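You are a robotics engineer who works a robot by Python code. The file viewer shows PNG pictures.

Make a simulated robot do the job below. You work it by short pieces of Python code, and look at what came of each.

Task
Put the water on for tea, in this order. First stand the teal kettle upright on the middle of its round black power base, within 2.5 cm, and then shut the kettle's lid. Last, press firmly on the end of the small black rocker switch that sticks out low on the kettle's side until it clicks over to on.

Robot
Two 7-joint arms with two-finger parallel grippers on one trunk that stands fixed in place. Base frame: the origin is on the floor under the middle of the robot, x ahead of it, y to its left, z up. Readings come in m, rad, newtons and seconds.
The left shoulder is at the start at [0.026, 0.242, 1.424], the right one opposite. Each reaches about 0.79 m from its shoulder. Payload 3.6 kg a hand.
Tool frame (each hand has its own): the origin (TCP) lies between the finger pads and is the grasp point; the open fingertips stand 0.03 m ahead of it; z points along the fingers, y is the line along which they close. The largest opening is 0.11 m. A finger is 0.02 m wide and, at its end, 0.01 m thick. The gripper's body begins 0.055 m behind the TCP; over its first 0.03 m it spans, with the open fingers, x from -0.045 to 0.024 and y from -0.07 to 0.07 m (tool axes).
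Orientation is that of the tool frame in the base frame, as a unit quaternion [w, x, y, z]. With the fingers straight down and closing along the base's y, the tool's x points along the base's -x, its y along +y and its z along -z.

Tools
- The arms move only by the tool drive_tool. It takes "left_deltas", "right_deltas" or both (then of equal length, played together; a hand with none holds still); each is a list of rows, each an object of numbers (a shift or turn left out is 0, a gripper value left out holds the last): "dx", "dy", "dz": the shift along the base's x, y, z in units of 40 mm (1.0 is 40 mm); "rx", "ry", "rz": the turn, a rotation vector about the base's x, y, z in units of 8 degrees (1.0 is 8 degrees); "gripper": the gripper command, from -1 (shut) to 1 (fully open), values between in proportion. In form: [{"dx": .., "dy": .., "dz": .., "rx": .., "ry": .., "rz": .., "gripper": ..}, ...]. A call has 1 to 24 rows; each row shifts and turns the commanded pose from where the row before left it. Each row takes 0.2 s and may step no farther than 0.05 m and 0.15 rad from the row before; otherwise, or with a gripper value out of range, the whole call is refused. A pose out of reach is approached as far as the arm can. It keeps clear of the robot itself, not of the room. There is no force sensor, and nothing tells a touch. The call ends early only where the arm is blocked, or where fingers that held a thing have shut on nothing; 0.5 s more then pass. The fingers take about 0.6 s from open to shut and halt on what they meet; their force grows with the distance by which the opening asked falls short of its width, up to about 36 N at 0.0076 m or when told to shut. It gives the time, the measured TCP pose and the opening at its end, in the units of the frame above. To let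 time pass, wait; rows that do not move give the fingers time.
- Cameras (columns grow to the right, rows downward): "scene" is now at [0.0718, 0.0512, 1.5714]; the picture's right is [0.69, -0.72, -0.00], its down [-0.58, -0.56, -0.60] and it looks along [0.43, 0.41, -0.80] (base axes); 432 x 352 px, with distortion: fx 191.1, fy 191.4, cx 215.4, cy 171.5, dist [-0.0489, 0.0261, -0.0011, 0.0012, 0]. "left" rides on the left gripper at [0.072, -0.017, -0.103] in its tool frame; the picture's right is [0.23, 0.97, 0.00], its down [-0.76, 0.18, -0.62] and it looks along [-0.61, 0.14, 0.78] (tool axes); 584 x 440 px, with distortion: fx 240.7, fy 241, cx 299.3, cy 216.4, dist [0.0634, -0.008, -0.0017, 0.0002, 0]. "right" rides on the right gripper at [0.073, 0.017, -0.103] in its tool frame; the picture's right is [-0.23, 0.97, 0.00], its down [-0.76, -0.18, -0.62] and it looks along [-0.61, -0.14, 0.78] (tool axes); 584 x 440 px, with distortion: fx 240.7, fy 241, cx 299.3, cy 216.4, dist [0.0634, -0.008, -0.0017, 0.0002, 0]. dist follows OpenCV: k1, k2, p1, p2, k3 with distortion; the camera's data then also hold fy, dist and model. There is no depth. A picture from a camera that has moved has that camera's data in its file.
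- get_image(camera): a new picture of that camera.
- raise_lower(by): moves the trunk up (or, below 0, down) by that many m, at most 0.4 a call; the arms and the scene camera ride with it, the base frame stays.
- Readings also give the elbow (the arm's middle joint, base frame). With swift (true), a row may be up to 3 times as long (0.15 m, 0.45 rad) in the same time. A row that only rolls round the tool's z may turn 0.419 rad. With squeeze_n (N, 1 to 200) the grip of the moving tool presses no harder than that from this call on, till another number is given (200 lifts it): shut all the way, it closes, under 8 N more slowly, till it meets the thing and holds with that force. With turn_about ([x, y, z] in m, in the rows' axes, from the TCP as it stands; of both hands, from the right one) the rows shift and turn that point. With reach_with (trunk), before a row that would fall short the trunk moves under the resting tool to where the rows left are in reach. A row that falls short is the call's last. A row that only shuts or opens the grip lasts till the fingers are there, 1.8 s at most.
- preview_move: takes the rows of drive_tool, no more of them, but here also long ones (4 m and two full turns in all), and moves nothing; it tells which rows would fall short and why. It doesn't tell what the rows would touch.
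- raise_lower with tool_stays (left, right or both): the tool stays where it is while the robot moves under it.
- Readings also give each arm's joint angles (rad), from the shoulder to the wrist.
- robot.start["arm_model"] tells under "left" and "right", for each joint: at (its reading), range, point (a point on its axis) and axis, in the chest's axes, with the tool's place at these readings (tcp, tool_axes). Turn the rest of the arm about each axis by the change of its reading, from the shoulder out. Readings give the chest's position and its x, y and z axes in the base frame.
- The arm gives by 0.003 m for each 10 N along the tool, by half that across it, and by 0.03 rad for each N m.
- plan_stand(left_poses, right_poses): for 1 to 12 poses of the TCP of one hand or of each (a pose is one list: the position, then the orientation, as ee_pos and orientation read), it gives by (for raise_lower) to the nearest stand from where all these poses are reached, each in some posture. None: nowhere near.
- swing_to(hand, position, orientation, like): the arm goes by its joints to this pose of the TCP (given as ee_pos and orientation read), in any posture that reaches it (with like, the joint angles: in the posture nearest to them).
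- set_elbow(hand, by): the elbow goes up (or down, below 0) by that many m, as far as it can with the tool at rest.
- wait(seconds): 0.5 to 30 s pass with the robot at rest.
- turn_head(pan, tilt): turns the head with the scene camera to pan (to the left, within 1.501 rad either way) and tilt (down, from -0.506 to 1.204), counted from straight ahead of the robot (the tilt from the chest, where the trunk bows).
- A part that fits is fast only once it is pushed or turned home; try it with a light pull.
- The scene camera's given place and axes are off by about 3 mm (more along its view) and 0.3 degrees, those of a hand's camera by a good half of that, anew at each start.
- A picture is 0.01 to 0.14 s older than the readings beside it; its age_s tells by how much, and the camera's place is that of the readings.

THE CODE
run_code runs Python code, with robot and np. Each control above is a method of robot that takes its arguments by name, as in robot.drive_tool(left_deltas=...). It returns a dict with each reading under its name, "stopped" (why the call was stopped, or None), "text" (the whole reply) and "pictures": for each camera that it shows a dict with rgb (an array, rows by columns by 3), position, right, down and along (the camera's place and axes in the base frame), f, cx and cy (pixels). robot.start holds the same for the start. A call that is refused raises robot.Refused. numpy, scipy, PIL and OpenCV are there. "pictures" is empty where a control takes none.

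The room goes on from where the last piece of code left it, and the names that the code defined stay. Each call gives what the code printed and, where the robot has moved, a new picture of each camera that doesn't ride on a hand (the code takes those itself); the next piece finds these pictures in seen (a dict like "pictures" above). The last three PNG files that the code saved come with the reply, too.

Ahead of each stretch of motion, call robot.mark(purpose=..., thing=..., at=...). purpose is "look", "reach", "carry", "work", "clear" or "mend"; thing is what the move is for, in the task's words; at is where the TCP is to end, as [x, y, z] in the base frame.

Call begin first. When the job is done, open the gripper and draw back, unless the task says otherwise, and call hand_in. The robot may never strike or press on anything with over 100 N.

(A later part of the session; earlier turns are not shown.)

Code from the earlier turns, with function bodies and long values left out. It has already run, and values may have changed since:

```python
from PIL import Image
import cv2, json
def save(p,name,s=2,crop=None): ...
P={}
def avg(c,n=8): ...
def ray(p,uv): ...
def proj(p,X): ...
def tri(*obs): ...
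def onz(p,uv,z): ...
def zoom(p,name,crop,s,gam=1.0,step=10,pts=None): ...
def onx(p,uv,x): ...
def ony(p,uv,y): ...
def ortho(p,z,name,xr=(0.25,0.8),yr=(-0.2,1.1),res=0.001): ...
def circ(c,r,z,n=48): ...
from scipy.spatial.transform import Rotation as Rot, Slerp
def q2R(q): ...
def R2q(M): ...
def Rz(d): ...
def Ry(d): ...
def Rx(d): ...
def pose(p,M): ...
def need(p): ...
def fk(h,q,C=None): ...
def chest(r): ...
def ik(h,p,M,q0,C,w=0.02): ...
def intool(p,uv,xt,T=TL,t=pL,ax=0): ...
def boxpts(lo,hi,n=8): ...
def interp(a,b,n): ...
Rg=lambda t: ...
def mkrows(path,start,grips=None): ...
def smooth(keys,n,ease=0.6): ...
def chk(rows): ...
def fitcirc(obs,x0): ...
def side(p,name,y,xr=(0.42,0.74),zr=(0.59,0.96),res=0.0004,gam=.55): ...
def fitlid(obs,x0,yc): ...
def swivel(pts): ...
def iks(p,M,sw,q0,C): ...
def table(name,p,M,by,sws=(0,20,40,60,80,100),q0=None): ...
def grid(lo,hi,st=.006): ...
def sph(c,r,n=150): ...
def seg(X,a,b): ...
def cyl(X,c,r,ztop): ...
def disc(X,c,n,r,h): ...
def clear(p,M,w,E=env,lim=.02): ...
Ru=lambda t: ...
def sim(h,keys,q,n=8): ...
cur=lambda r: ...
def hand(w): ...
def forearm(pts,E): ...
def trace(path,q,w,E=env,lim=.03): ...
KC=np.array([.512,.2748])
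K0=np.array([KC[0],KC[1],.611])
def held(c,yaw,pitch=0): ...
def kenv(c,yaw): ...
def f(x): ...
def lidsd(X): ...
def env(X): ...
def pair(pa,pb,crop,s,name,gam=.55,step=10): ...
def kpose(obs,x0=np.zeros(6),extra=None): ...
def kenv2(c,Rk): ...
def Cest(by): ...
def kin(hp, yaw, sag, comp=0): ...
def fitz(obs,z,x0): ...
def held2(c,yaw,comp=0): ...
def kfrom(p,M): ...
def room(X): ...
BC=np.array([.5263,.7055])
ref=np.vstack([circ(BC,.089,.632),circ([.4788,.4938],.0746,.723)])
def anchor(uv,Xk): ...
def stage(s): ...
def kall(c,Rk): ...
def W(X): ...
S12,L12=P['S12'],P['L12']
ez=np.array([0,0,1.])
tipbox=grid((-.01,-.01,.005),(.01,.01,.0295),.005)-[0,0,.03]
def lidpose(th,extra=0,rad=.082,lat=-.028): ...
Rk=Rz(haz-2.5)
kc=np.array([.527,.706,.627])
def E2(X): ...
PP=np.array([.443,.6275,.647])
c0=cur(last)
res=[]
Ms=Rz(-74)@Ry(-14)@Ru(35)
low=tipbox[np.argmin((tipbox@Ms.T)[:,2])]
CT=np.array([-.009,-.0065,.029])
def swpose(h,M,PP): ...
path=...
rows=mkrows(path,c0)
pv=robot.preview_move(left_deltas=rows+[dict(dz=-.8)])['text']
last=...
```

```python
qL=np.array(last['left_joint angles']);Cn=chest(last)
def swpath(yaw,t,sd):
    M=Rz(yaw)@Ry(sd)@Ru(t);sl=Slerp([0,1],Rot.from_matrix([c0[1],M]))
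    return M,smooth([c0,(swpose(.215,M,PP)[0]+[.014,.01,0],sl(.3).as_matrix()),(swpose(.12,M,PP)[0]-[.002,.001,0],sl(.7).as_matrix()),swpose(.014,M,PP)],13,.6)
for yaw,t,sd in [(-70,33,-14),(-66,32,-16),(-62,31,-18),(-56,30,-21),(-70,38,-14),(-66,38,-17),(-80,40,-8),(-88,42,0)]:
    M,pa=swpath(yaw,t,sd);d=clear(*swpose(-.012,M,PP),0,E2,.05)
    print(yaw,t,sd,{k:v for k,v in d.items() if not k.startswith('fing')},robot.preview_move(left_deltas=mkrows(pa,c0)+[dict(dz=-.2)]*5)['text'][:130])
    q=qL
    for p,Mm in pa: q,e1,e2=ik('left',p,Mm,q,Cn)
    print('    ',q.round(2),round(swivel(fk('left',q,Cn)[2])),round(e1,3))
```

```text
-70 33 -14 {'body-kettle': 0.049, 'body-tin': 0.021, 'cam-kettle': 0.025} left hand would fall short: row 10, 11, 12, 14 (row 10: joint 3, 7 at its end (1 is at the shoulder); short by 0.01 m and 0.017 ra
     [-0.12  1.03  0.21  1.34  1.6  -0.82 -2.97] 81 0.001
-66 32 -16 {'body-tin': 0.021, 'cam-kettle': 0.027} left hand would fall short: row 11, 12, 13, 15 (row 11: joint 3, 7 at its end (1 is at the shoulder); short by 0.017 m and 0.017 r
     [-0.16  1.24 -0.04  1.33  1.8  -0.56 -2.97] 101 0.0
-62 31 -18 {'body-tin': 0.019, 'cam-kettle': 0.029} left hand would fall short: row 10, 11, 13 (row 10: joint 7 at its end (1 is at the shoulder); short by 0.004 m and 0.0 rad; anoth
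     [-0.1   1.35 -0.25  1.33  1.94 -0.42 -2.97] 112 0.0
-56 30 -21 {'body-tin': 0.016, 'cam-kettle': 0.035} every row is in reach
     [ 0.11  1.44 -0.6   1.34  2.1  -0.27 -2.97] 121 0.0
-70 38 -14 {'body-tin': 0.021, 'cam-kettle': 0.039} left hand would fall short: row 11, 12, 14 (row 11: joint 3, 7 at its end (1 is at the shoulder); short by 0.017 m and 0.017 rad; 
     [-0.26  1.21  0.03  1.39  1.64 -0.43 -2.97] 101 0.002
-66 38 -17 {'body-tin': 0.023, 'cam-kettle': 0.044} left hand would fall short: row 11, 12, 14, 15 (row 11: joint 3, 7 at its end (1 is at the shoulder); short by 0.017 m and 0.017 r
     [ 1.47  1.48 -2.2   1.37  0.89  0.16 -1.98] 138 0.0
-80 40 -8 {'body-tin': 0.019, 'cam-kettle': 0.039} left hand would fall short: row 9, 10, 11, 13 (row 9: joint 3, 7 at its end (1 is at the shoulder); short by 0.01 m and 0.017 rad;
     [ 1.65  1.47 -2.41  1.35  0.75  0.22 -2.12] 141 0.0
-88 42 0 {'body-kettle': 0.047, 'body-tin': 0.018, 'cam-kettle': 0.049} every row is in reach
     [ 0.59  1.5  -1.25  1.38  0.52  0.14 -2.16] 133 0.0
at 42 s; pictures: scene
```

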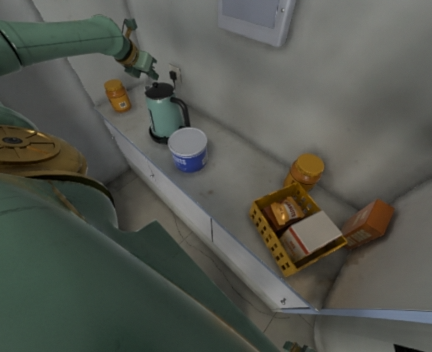

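```python
def swpath2(M):
    sl=Slerp([0,1],Rot.from_matrix([c0[1],M]))
    return smooth([c0,(swpose(.215,M,PP)[0]+[.014,.01,0],sl(.3).as_matrix()),(swpose(.12,M,PP)[0]-[.002,.001,0],sl(.68).as_matrix()),swpose(.014,M,PP)],14,.6)
CT=np.array([-.004,-.008,.029])
for az in [5,20]:
  for t in [20,27]:
    for roll in [45,70,90]:
        M=Rz(az-90)@Ru(t)@Rz(-roll);pa=swpath2(M);d=clear(*swpose(-.012,M,PP),0,E2,.05)
        q=qL
        for p,Mm in pa: q,e1,e2=ik('left',p,Mm,q,Cn)
        print(az,t,roll,{k:v for k,v in d.items() if not k.startswith('fing')},q.round(2),round(swivel(fk('left',q,Cn)[2])),tipbox[np.argmin((tipbox@M.T)[:,2])],robot.preview_move(left_deltas=mkrows(pa,c0)+[dict(dz=-.2)]*5)['text'][:50])
```

```text
5 20 45 {'body-kettle': 0.036, 'body-tin': -0.004, 'cam-kettle': 0.006} [ 0.93  1.42 -1.35  1.27  1.89 -0.66 -2.34] 118 [-0.01   -0.01   -0.0005] every row is in reach
5 20 70 {'body-kettle': 0.014, 'body-tin': 0.005, 'cam-kettle': 0.036} [ 0.92  1.42 -1.33  1.25  1.91 -0.67 -1.93] 118 [-0.01   -0.01   -0.0005] every row is in reach
5 20 90 {'body-kettle': 0.001, 'body-tin': 0.021} [ 0.91  1.42 -1.33  1.24  1.93 -0.67 -1.6 ] 118 [-0.01   -0.01   -0.0005] every row is in reach
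5 27 45 {'body-kettle': 0.045, 'body-tin': -0.002, 'cam-kettle': 0.024} [ 0.92  1.47 -1.43  1.33  1.9  -0.42 -2.44] 124 [-0.01   -0.01   -0.0005] every row is in reach
5 27 70 {'body-kettle': 0.023, 'body-tin': 0.007} [ 0.91  1.46 -1.41  1.32  1.94 -0.43 -2.04] 124 [-0.01   -0.01   -0.0005] every row is in reach
5 27 90 {'body-kettle': 0.011, 'body-tin': 0.023} [ 0.9   1.46 -1.4   1.31  1.97 -0.43 -1.72] 124 [-0.01   -0.01   -0.0005] every row is in reach
20 20 45 {'body-kettle': 0.03, 'body-tin': -0.006, 'cam-kettle': 0.023} [ 0.93  1.42 -1.34  1.33  1.64 -0.68 -1.84] 117 [-0.01   -0.01   -0.0005] every row is in reach
20 20 70 {'body-kettle': 0.008, 'body-tin': 0.007} [ 0.93  1.42 -1.34  1.32  1.66 -0.68 -1.43] 117 [-0.01   -0.01   -0.0005] every row is in reach
20 20 90 {'body-kettle': 0.004, 'body-tin': 0.021} [ 0.92  1.42 -1.34  1.31  1.67 -0.67 -1.1 ] 118 [-0.01   -0.01   -0.0005] every row is in reach
20 27 45 {'body-kettle': 0.04, 'body-tin': -0.007, 'cam-kettle': 0.041} [ 0.93  1.47 -1.43  1.42  1.39 -0.46 -1.68] 122 [-0.01   -0.01   -0.0005] every row is in reach
20 27 70 {'body-kettle': 0.02, 'body-tin': 0.006} [ 0.93  1.47 -1.43  1.4   1.42 -0.46 -1.28] 123 [-0.01   -0.01   -0.0005] every row is in reach
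20 27 90 {'body-kettle': 0.016, 'body-tin': 0.021} [ 0.94  1.47 -1.44  1.4   1.44 -0.45 -0.95] 123 [-0.01   -0.01   -0.0005] every row is in reach
at 42 s; pictures: scene
```

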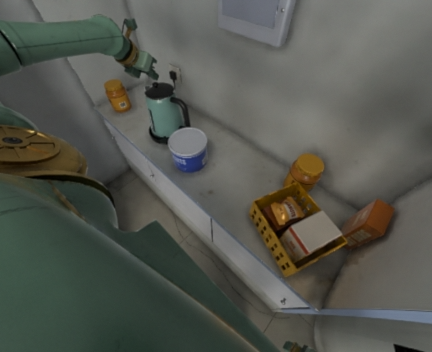

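```python
CT=np.array([0,-.007,.029])
Ms=Rz(20-90)@Ru(27)@Rz(-92)
path=swpath2(Ms)
ds=[clear(p,M,0,E2,.035) for p,M in path]
for (p,M),d in zip(path,ds): print(p,d)
rows=mkrows(path,c0);pv=robot.preview_move(left_deltas=rows+[dict(dz=-.2)]*5)['text'];print(chk(rows),pv)
if chk(rows)[1]>.149:
    sl=Slerp([0,1],Rot.from_matrix([c0[1],Ms]))
    path=smooth([c0,(swpose(.215,Ms,PP)[0]+[.014,.01,0],sl(.3).as_matrix()),(swpose(.12,Ms,PP)[0]-[.002,.001,0],sl(.68).as_matrix()),swpose(.014,Ms,PP)],17,.5)
    rows=mkrows(path,c0);pv=robot.preview_move(left_deltas=rows+[dict(dz=-.2)]*5)['text'];print(chk(rows),pv)
if 'every row' in pv and min(min(d.values(),default=1) for d in ds)>.012:
    robot.mark(purpose='reach',thing='rocker switch',at=[float(v) for v in path[-1][0]])
    r=robot.drive_tool(left_deltas=rows);print(r['text']);last=r
    print(cur(last)[0]-path[-1][0],Rot.from_matrix(cur(last)[1]@Ms.T).as_rotvec())
    SW=np.array([PP,[.4482,.6496,.648],[.465,.6313,.648],[.429,.632,.648],[.446,.6135,.648]])
    P['L14']=avg('left');zoom(P['L14'],'a.png',(0,0,584,440),2,.55,20,SW)
    P['S14']=avg('scene');zoom(P['S14'],'b.png',(110,60,215,175),9,.55,10,np.array([PP]))
```

```text
[0.4864 0.6575 0.9215] {}
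[0.4798 0.6535 0.9189] {}
[0.4712 0.6482 0.914 ] {}
[0.461  0.642  0.9059] {}
[0.4517 0.6362 0.8936] {}
[0.4449 0.6316 0.8751] {'fing-kettle': 0.032}
[0.4388 0.6275 0.8474] {'fing-kettle': 0.031}
[0.4351 0.6248 0.8154] {'fing-kettle': 0.032}
[0.4344 0.6244 0.7851] {'fing-kettle': 0.03}
[0.4345 0.6244 0.757 ] {'fing-kettle': 0.027, 'body-kettle': 0.034}
[0.4349 0.6246 0.7332] {'fing-kettle': 0.024, 'body-kettle': 0.029}
[0.4354 0.6248 0.7147] {'fing-kettle': 0.022, 'body-kettle': 0.025}
[0.4359 0.6251 0.701 ] {'fing-kettle': 0.021, 'body-kettle': 0.023, 'body-tin': 0.03}
[0.4364 0.6254 0.69  ] {'fing-kettle': 0.019, 'fing-base': 0.034, 'body-kettle': 0.021, 'body-tin': 0.024}
(np.float64(0.032294546745966164), np.float64(0.18719342382534246)) every row is in reach
(np.float64(0.024958987727733088), np.float64(0.14607102613013975)) every row is in reach
clock: 45.9
left_ee_pos: [0.4369, 0.6257, 0.6887]
left_orientation: [0.134, 0.545, 0.805, 0.191]
left_grip_width: 0.0
left_joint angles: [0.881, 1.475, -1.379, 1.419, 1.384, -0.464, -0.867]
left_elbow: [0.1451, 0.5464, 1.0512]
right_ee_pos: [0.2411, -0.2, 0.596]
right_orientation: [0.0, 0.001, 1.0, -0.001]
right_grip_width: 0.1102
right_joint angles: [-0.237, 0.375, -0.421, 2.136, 0.712, -1.883, 1.145]
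right_elbow: [-0.008, -0.3464, 0.8211]
left joints allow a turn about the tool's z of: [2.094, -3.84]
trunk travel left (down, up): [-0.213, 0.55]
chest position: [0.0845, 0.0005, 1.1011]
chest axes: [[0.9717, 0.0, -0.2363], [0.0, 1.0, -0.0002], [0.2363, 0.0002, 0.9717]]
head pan, tilt: [0.764, 0.934]
[ 0.0005  0.0003 -0.0013] [ 0.0077  0.003  -0.0015]
at 46 s; pictures: scene, a.png, b.png
```

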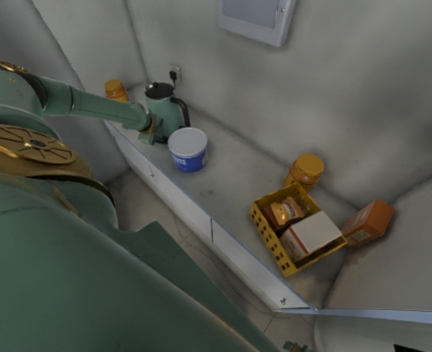

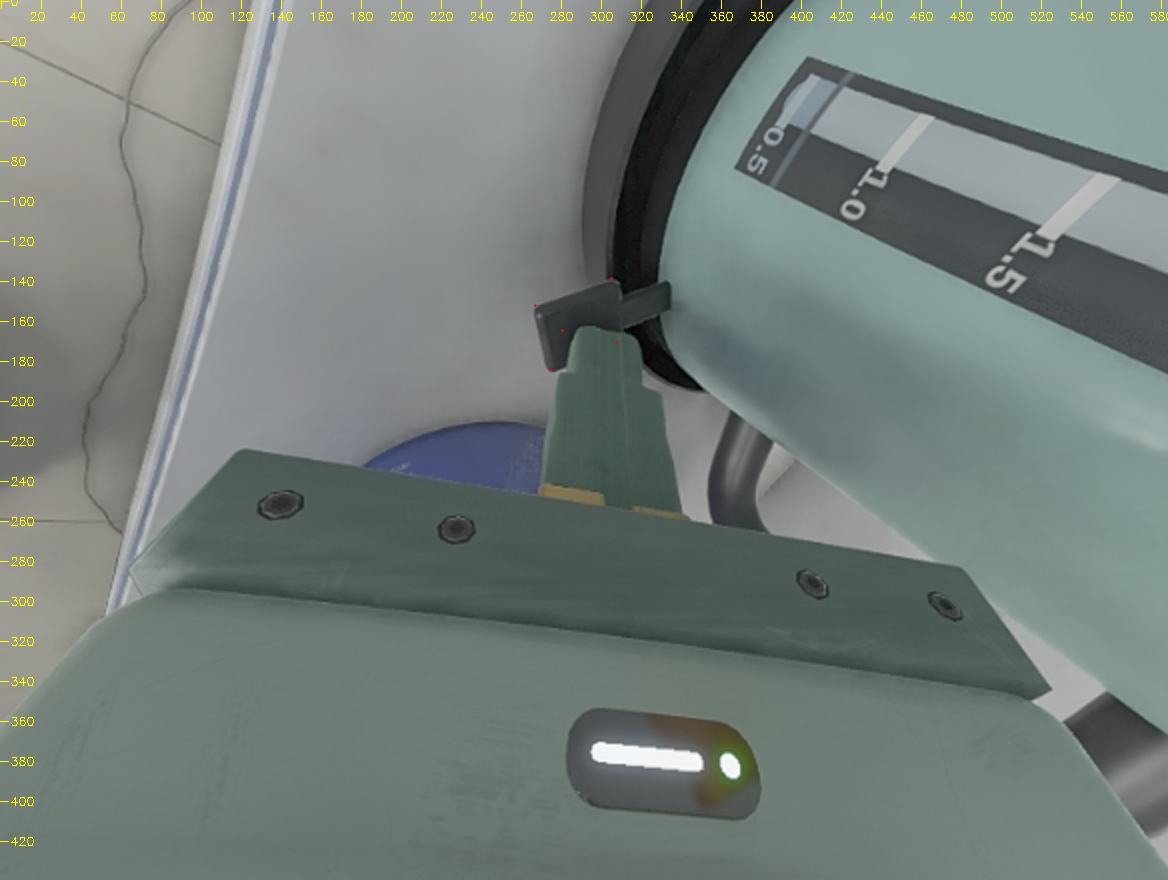

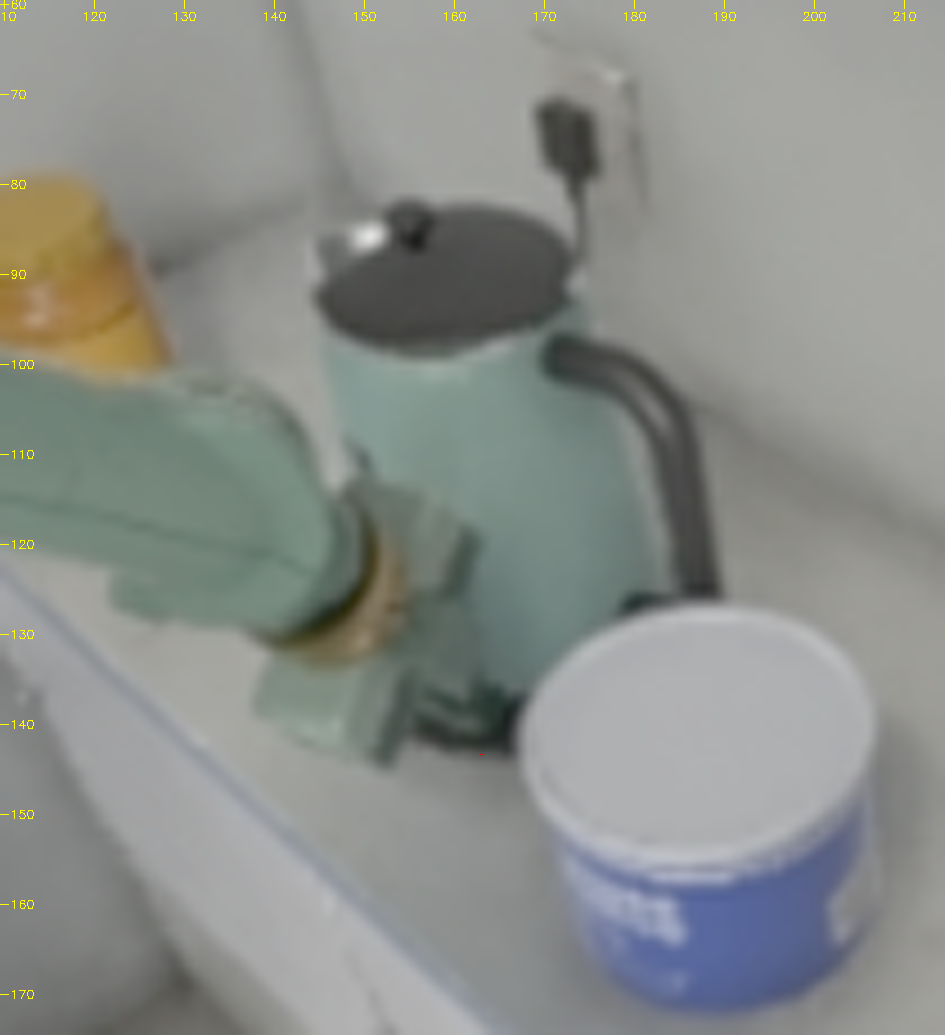

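```python
L14=P['L14']
print(tri((L14,(307.5,140)),(L12,(231,235))))
def oncyl(p,uv,c,r):
    o,d=ray(p,uv);ts=np.linspace(0,.4,4000);X=o+np.outer(ts,d);i=np.argmax(np.linalg.norm(X[:,:2]-c,axis=1)<r);return X[i]
REF=np.array([oncyl(L14,(403,27.5),kc[:2],.077),oncyl(L14,(366.5,83),kc[:2],.077),oncyl(L14,(559,89),kc[:2],.068),onz(L14,(267,154),.647),onz(L14,(275,185),.647),onz(L14,(307.5,140),.646),onz(L14,(290.5,110),.611),onz(L14,(310,20),.611)])
print(REF)
robot.mark(purpose='work',thing='rocker switch',at=[float(v) for v in swpose(-.012,Ms,PP)[0]])
r=robot.drive_tool(left_deltas=[dict(dz=-.007/.04),dict(dz=-.006/.04),dict(dz=-.004/.04),dict(dz=-.004/.04)]);print(r['text']);last=r
print(cur(last)[0]-path[-1][0]+[0,0,.021],Rot.from_matrix(cur(last)[1]@Ms.T).as_rotvec())
P['L15']=avg('left');zoom(P['L15'],'a.png',(220,0,584,260),3.5,.55,20,REF)
P['S15']=avg('scene');pair(P['S14'],P['S15'],(130,70,200,150),10,'b.png')
```

```text
(array([0.4484, 0.6497, 0.6501]), [np.float64(0.00027391790575367143), np.float64(0.0002739179057538356)])
[[0.4508 0.7166 0.664 ]
 [0.4515 0.6911 0.6633]
 [0.4595 0.7131 0.7321]
 [0.4301 0.6307 0.647 ]
 [0.4476 0.6127 0.647 ]
 [0.4517 0.6492 0.646 ]
 [0.452  0.6559 0.611 ]
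 [0.4349 0.7026 0.611 ]]
clock: 47.2
left_ee_pos: [0.4359, 0.6256, 0.6696]
left_orientation: [0.133, 0.546, 0.805, 0.192]
left_grip_width: 0.0
left_joint angles: [0.857, 1.429, -1.388, 1.367, 1.354, -0.421, -0.867]
left_elbow: [0.152, 0.5498, 1.0382]
right_ee_pos: [0.2411, -0.2001, 0.5959]
right_orientation: [0.0, 0.001, 1.0, -0.001]
right_grip_width: 0.1102
right_joint angles: [-0.236, 0.375, -0.421, 2.136, 0.712, -1.881, 1.145]
right_elbow: [-0.0057, -0.3437, 0.8208]
left joints allow a turn about the tool's z of: [2.094, -3.84]
trunk travel left (down, up): [-0.213, 0.55]
chest position: [0.0843, 0.0003, 1.1012]
chest axes: [[0.9717, -0.0001, -0.2361], [0.0001, 1.0, 0.0], [0.2361, 0.0, 0.9717]]
head pan, tilt: [0.764, 0.934]
[-0.0005  0.0002  0.0006] [ 0.0107  0.0039 -0.0024]
at 47 s; pictures: scene, a.png, b.png
```

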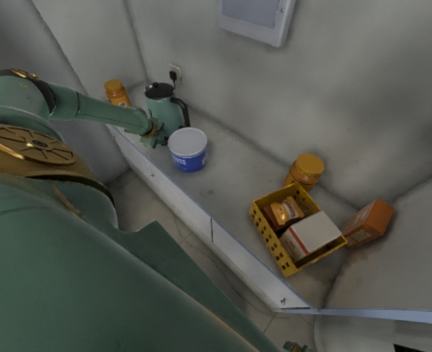

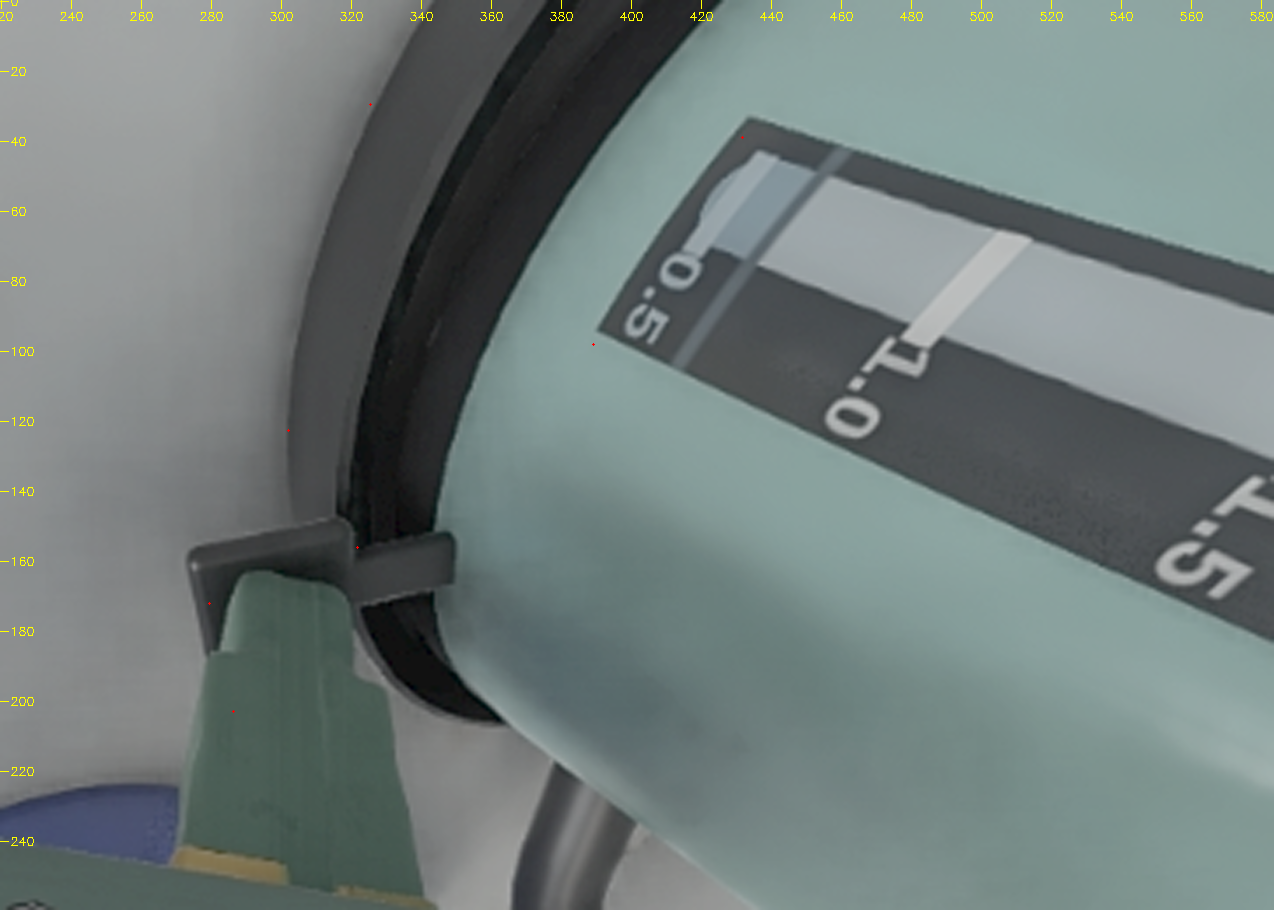

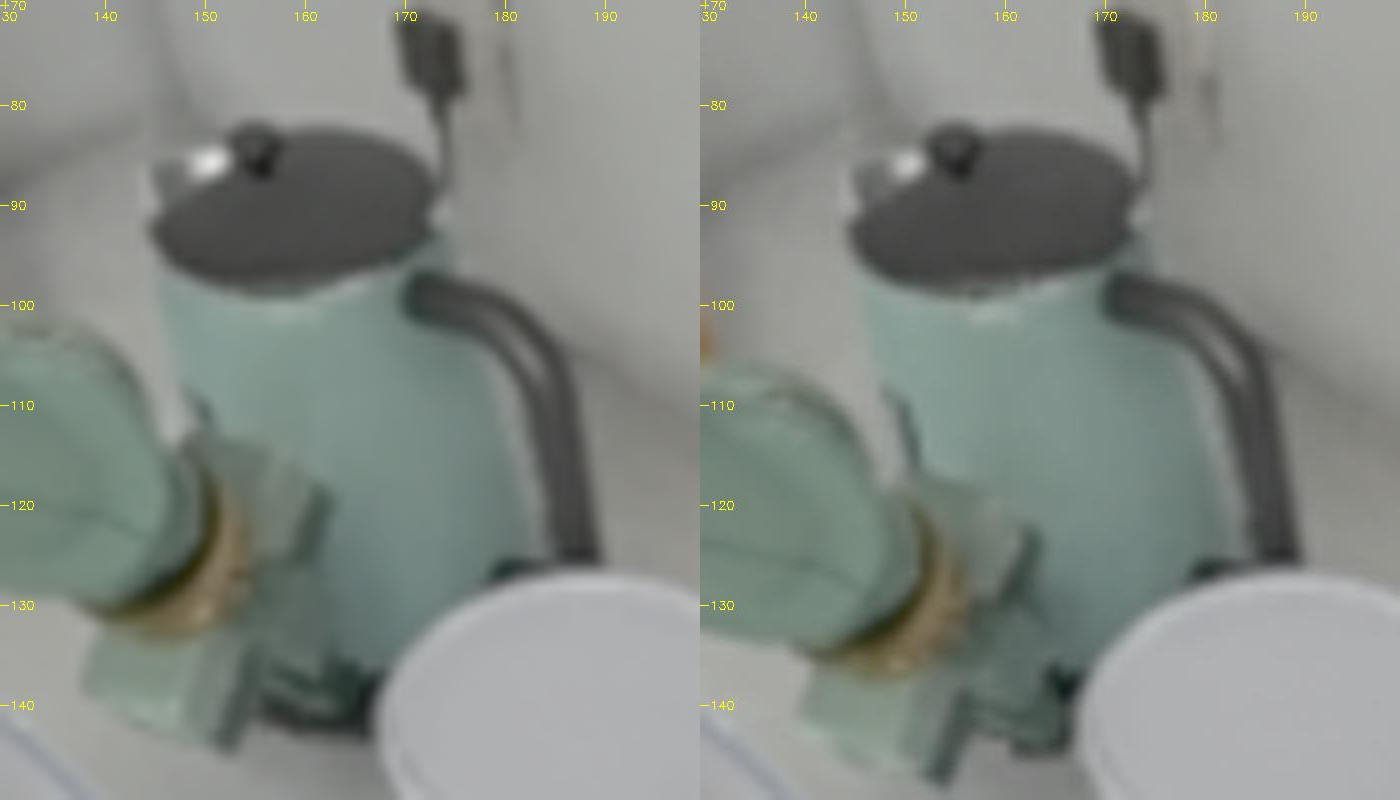

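```python
er_=np.array([np.cos(np.radians(-136)),np.sin(np.radians(-136)),0]);et_=np.cross(ez,er_);Q=np.array([.4484,.6497,.65])
def onside(p,uv):
    o,d=ray(p,uv);X=o+d*((Q-o)@et_)/(d@et_);return np.array([(X-kc)@er_,X[2]])
def angle(p,a,b):
    A,B=onside(p,a),onside(p,b);print(A,B,np.degrees(np.arctan2(B[1]-A[1],B[0]-A[0])))
angle(L14,(307,139.3),(266.5,153));angle(P['L15'],(317,147),(273.5,157))
def sideview(p,res=.0002):
    rs=np.arange(.14,.06,-res);zs=np.arange(.675,.615,-res);A,Z=np.meshgrid(rs,zs)
    X=kc*[1,1,0]+((Q-kc)@et_)*et_+np.outer(A.ravel(),er_)+np.outer(Z.ravel(),ez)
    uv=proj(p,X).reshape(*A.shape,2).astype(np.float32);im=cv2.remap(p['rgb'],uv[...,0],uv[...,1],cv2.INTER_CUBIC);im=(255*(im/255.)**.55).astype(np.uint8)
    for z in np.arange(.62,.675,.01):
        y=int((.675-z)/res);im[y,::4]=(255,255,0);cv2.putText(im,'%.2f'%z,(0,y-2),0,.4,(255,0,0),1)
    return im
r=robot.drive_tool(left_deltas=[dict(dz=-.004/.04)]);print(r['text']);last=r
print(cur(last)[0]-path[-1][0]+[0,0,.025],Rot.from_matrix(cur(last)[1]@Ms.T).as_rotvec())
P['L16']=avg('left');zoom(P['L16'],'a.png',(220,0,584,260),3.5,.55,20,REF)
P['S16']=avg('scene');pair(P['S14'],P['S16'],(130,70,200,150),10,'b.png')
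Image.fromarray(np.hstack([sideview(P[k]) for k in ['L14','L15','L16']])).save('c.png')
```

```text
[0.0952 0.649 ] [0.1222 0.6473] -3.732549821958435
[0.0931 0.6397] [0.1195 0.6329] -14.44445007375351
clock: 47.6
left_ee_pos: [0.4359, 0.6257, 0.6707]
left_orientation: [0.134, 0.546, 0.804, 0.194]
left_grip_width: 0.0
left_joint angles: [0.853, 1.422, -1.388, 1.36, 1.347, -0.415, -0.866]
left_elbow: [0.1533, 0.5478, 1.0386]
right_ee_pos: [0.2408, -0.2005, 0.5959]
right_orientation: [0.0, 0.0, 1.0, 0.0]
right_grip_width: 0.1102
right_joint angles: [-0.236, 0.375, -0.421, 2.136, 0.712, -1.881, 1.145]
right_elbow: [-0.0057, -0.3437, 0.8208]
left joints allow a turn about the tool's z of: [2.094, -3.84]
trunk travel left (down, up): [-0.213, 0.55]
chest position: [0.0846, -0.0014, 1.1007]
chest axes: [[0.9719, 0.0002, -0.2355], [0.0, 1.0, 0.0008], [0.2355, -0.0008, 0.9719]]
head pan, tilt: [0.764, 0.934]
[-0.0005  0.0003  0.0057] [ 0.0132 -0.0001 -0.0033]
at 48 s; pictures: scene, a.png, b.png, c.png
```

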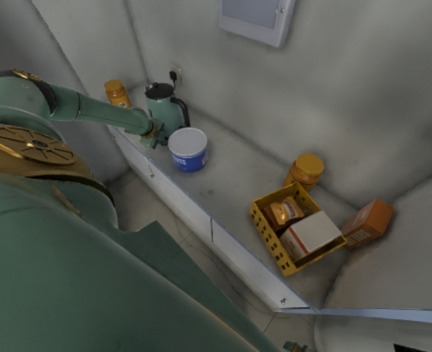

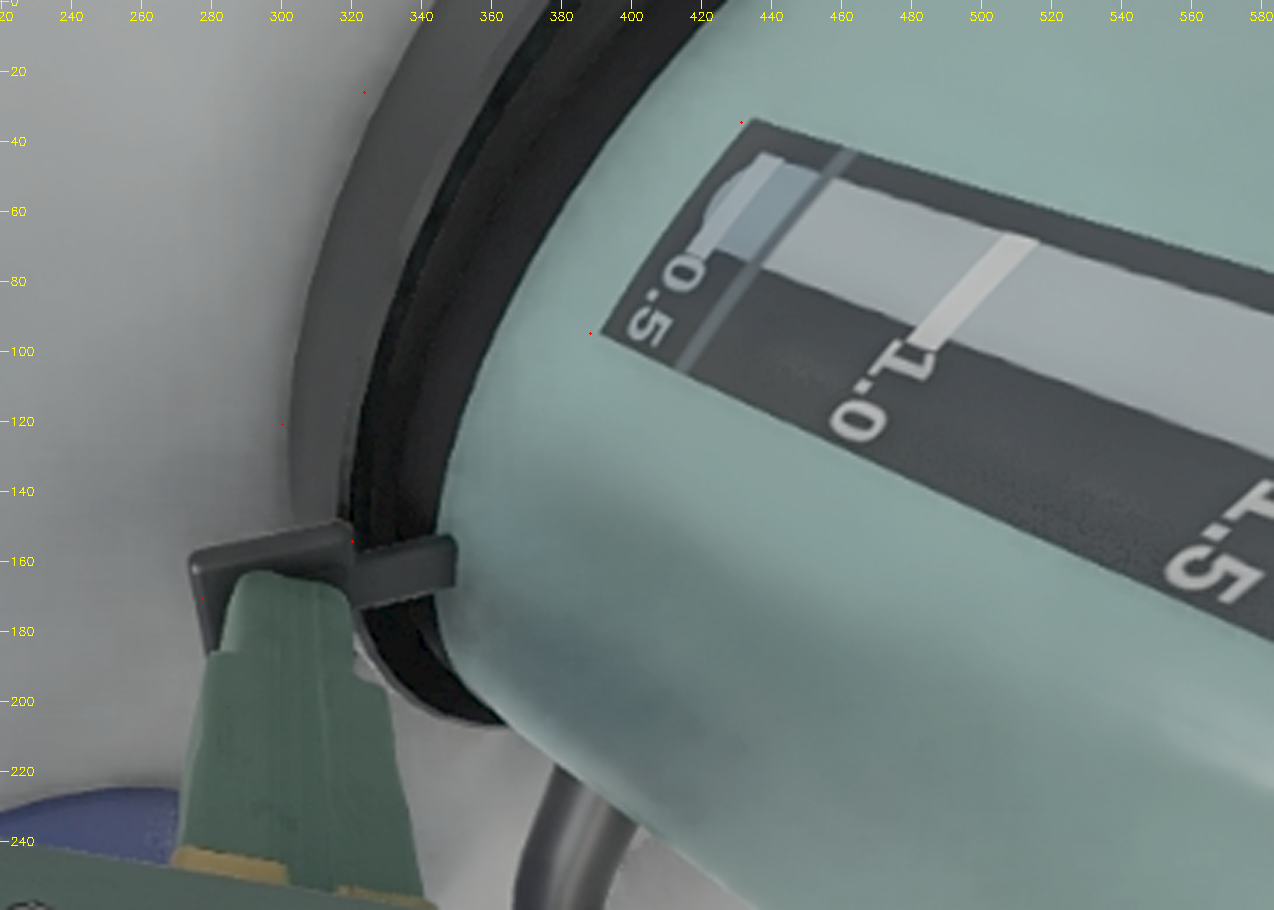

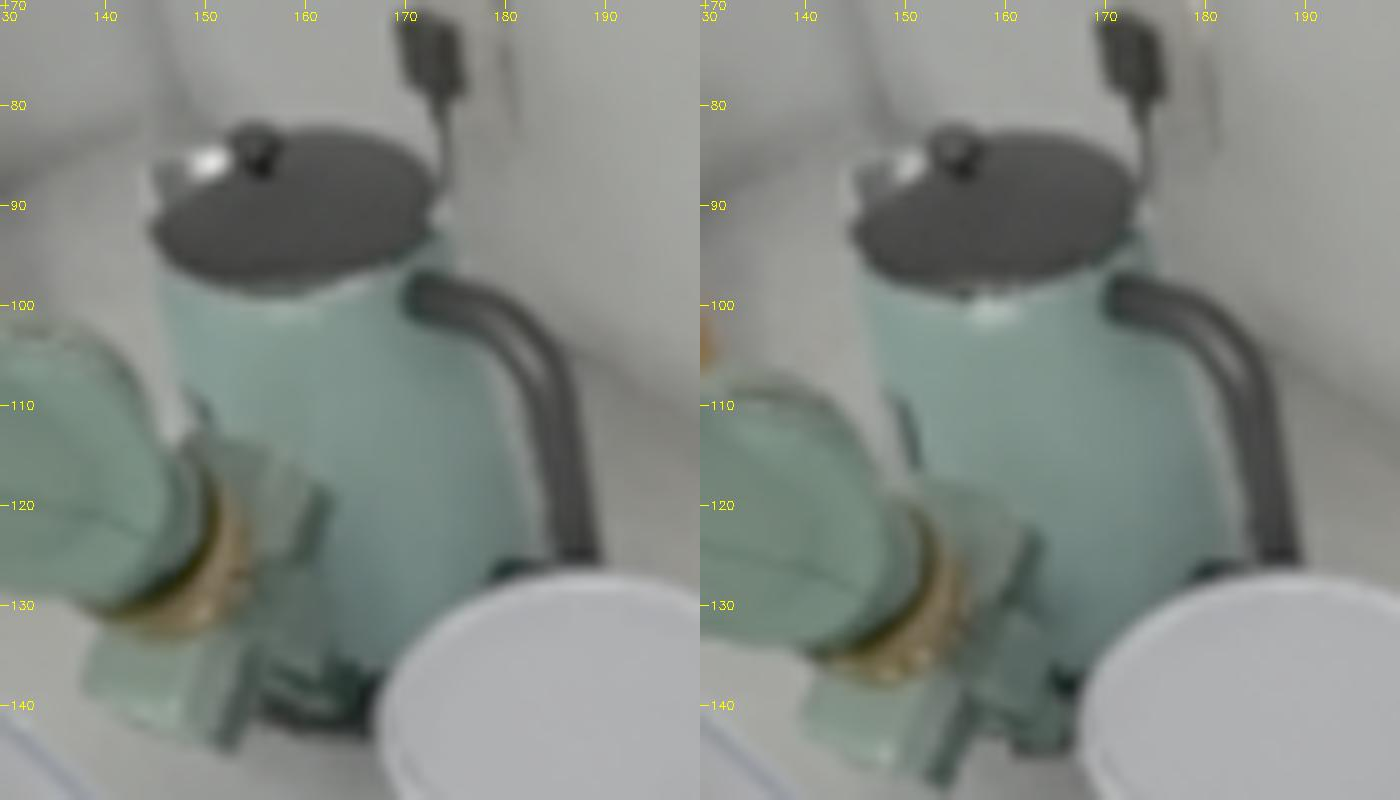

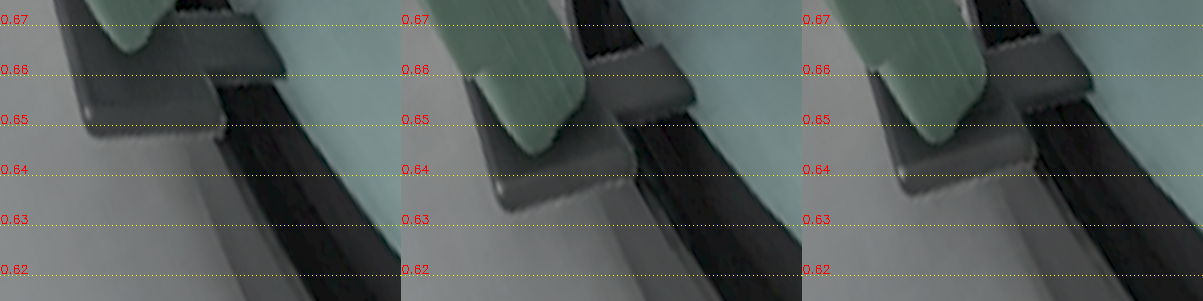

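```python
pend=swpose(.014,Ms,PP)[0]+np.array([-.11,-.02,.15])
robot.mark(purpose='clear',thing='rocker switch',at=[float(v) for v in pend])
r=robot.drive_tool(left_deltas=[dict(dz=.006/.04),dict(dz=.010/.04),dict(dz=.008/.04)]);print(r['text']);last=r
P['L17']=avg('left');pair(L14,P['L17'],(240,10,440,220),3.8,'a.png',.55,20)
P['S17']=avg('scene');pair(P['S14'],P['S17'],(130,70,200,150),10,'b.png')
Image.fromarray(np.hstack([sideview(P[k]) for k in ['L14','L16','L17']])).save('c.png')
```

```text
clock: 49.2
left_ee_pos: [0.4376, 0.6251, 0.6899]
left_orientation: [0.132, 0.547, 0.805, 0.191]
left_grip_width: 0.0
left_joint angles: [0.873, 1.47, -1.367, 1.417, 1.382, -0.469, -0.867]
left_elbow: [0.1448, 0.5495, 1.0507]
right_ee_pos: [0.2411, -0.2, 0.596]
right_orientation: [0.0, 0.0, 1.0, 0.0]
right_grip_width: 0.1102
right_joint angles: [-0.237, 0.375, -0.421, 2.136, 0.712, -1.883, 1.145]
right_elbow: [-0.0087, -0.3425, 0.8201]
left joints allow a turn about the tool's z of: [2.094, -3.84]
trunk travel left (down, up): [-0.213, 0.55]
chest position: [0.0856, 0.0008, 1.0987]
chest axes: [[0.9717, -0.0001, -0.2364], [0.0, 1.0, -0.0002], [0.2364, 0.0002, 0.9717]]
head pan, tilt: [0.764, 0.934]
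at 49 s; pictures: scene, a.png, b.png, c.png
```

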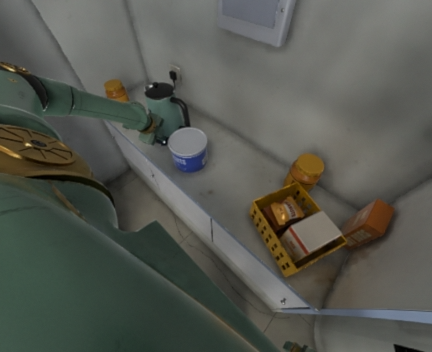

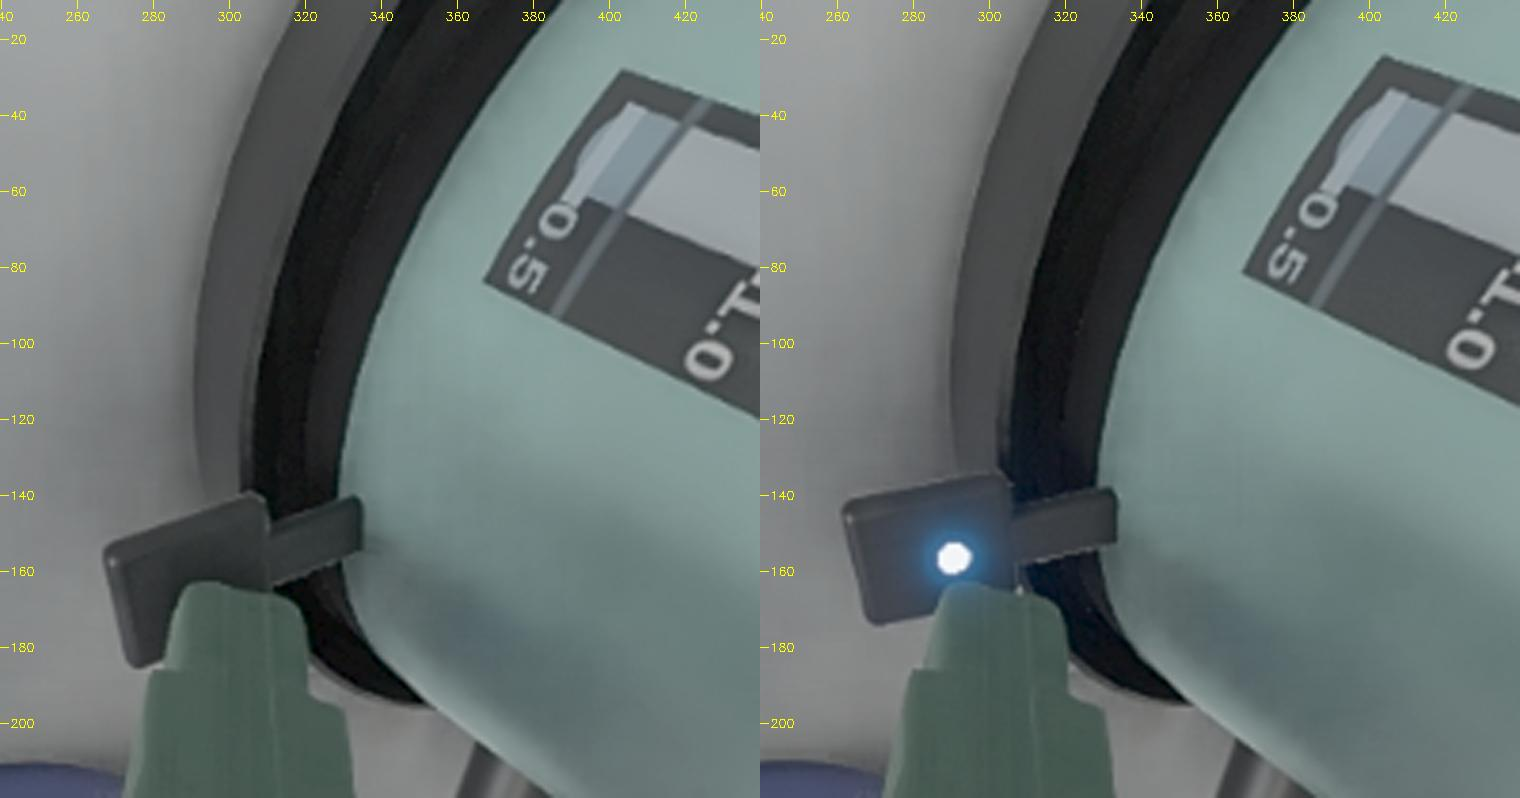

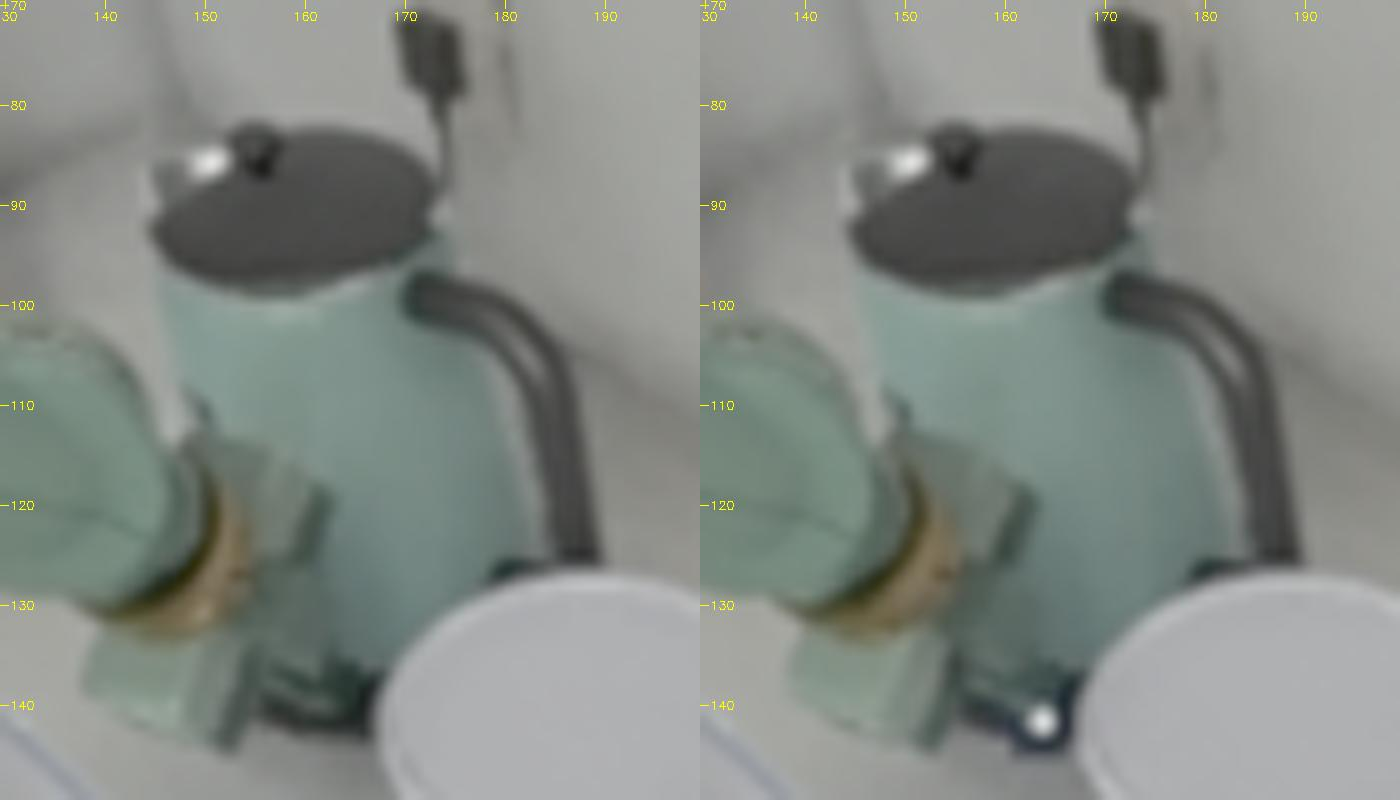

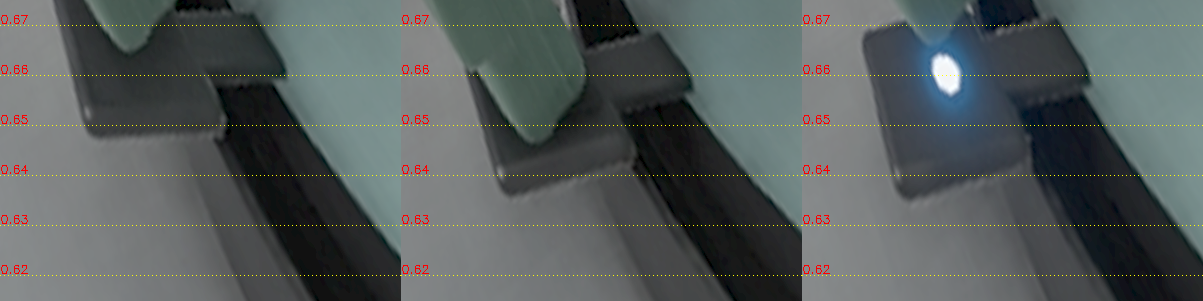

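```python
c0=cur(last)
path=smooth([c0,(pend,c0[1])],9,.6);gr=[None]*4+[1]*5
for (p,M),gv in zip(path,gr): print(p,clear(p,M,.11 if gv else 0,E2,.035))
rows=mkrows(path,c0,gr);pv=robot.preview_move(left_deltas=rows)['text'];print(pv)
if 'every row' in pv:
    r=robot.drive_tool(left_deltas=rows);print(r['text']);last=r
    P['L18']=avg('left');zoom(P['L18'],'a.png',(0,0,584,440),2,.6,20)
    P['S18']=avg('scene');zoom(P['S18'],'b.png',(90,50,410,290),4,.65,20,ref)
```

```text
[0.4321 0.6241 0.6974] {'fing-kettle': 0.024, 'body-kettle': 0.026, 'body-tin': 0.028}
[0.4233 0.6226 0.7091] {'fing-kettle': 0.033}
[0.4097 0.6202 0.7275] {}
[0.3918 0.617  0.7517] {}
[0.3722 0.6135 0.7782] {}
[0.3543 0.6103 0.8024] {}
[0.3407 0.6079 0.8208] {}
[0.3319 0.6063 0.8326] {}
[0.3264 0.6054 0.84  ] {}
every row is in reach
clock: 51.3
left_ee_pos: [0.3273, 0.6052, 0.8394]
left_orientation: [0.134, 0.543, 0.806, 0.192]
left_grip_width: 0.11
left_joint angles: [0.986, 2.073, -1.421, 2.012, 1.511, -0.517, -0.88]
left_elbow: [0.0264, 0.5282, 1.1884]
right_ee_pos: [0.241, -0.2002, 0.596]
right_orientation: [0.0, 0.0, 1.0, 0.0]
right_grip_width: 0.1102
right_joint angles: [-0.237, 0.375, -0.419, 2.14, 0.712, -1.885, 1.147]
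right_elbow: [-0.0087, -0.3425, 0.8201]
left joints allow a turn about the tool's z of: [2.094, -3.84]
trunk travel left (down, up): [-0.213, 0.55]
chest position: [0.0861, 0.0007, 1.1002]
chest axes: [[0.9715, -0.0001, -0.237], [0.0, 1.0, -0.0001], [0.237, 0.0001, 0.9715]]
head pan, tilt: [0.764, 0.934]
at 51 s; pictures: scene, a.png, b.png
```

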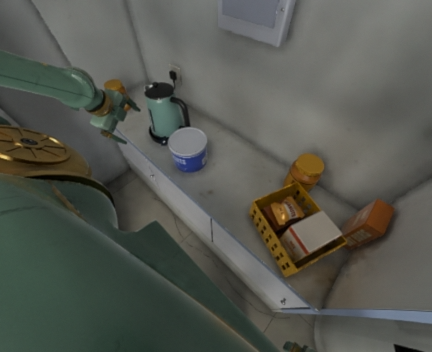

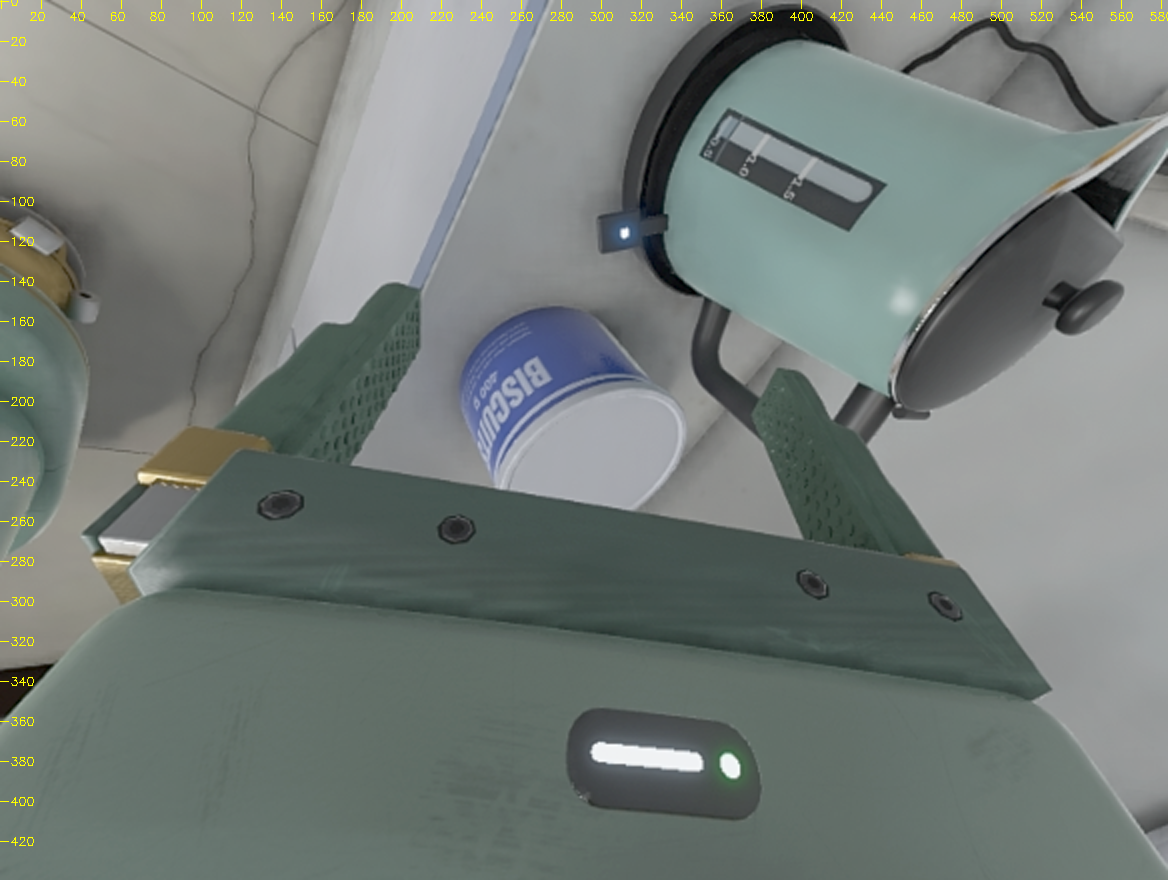

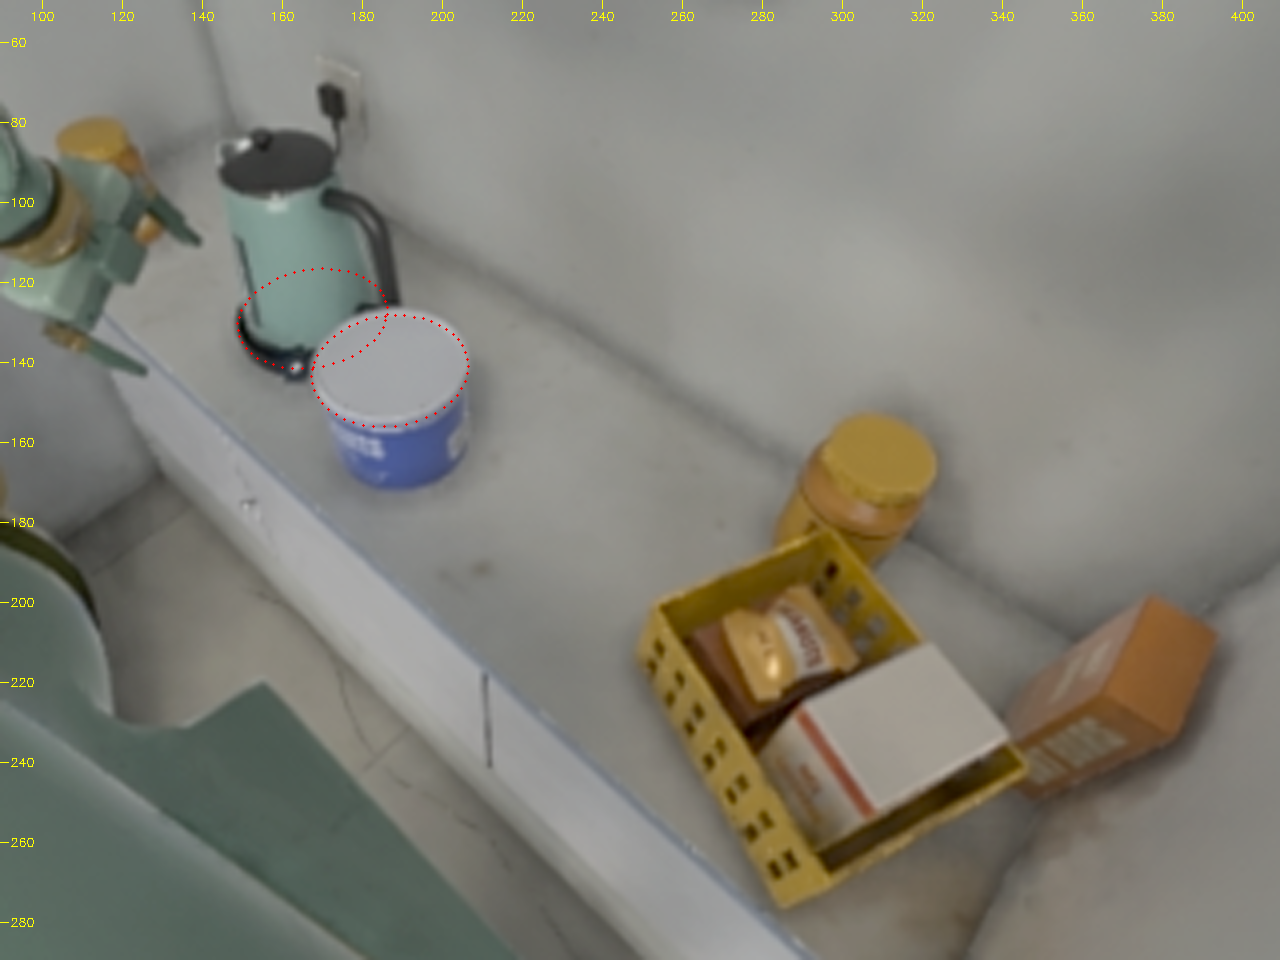

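Request:
hand_in()

```text
Handed in.
```

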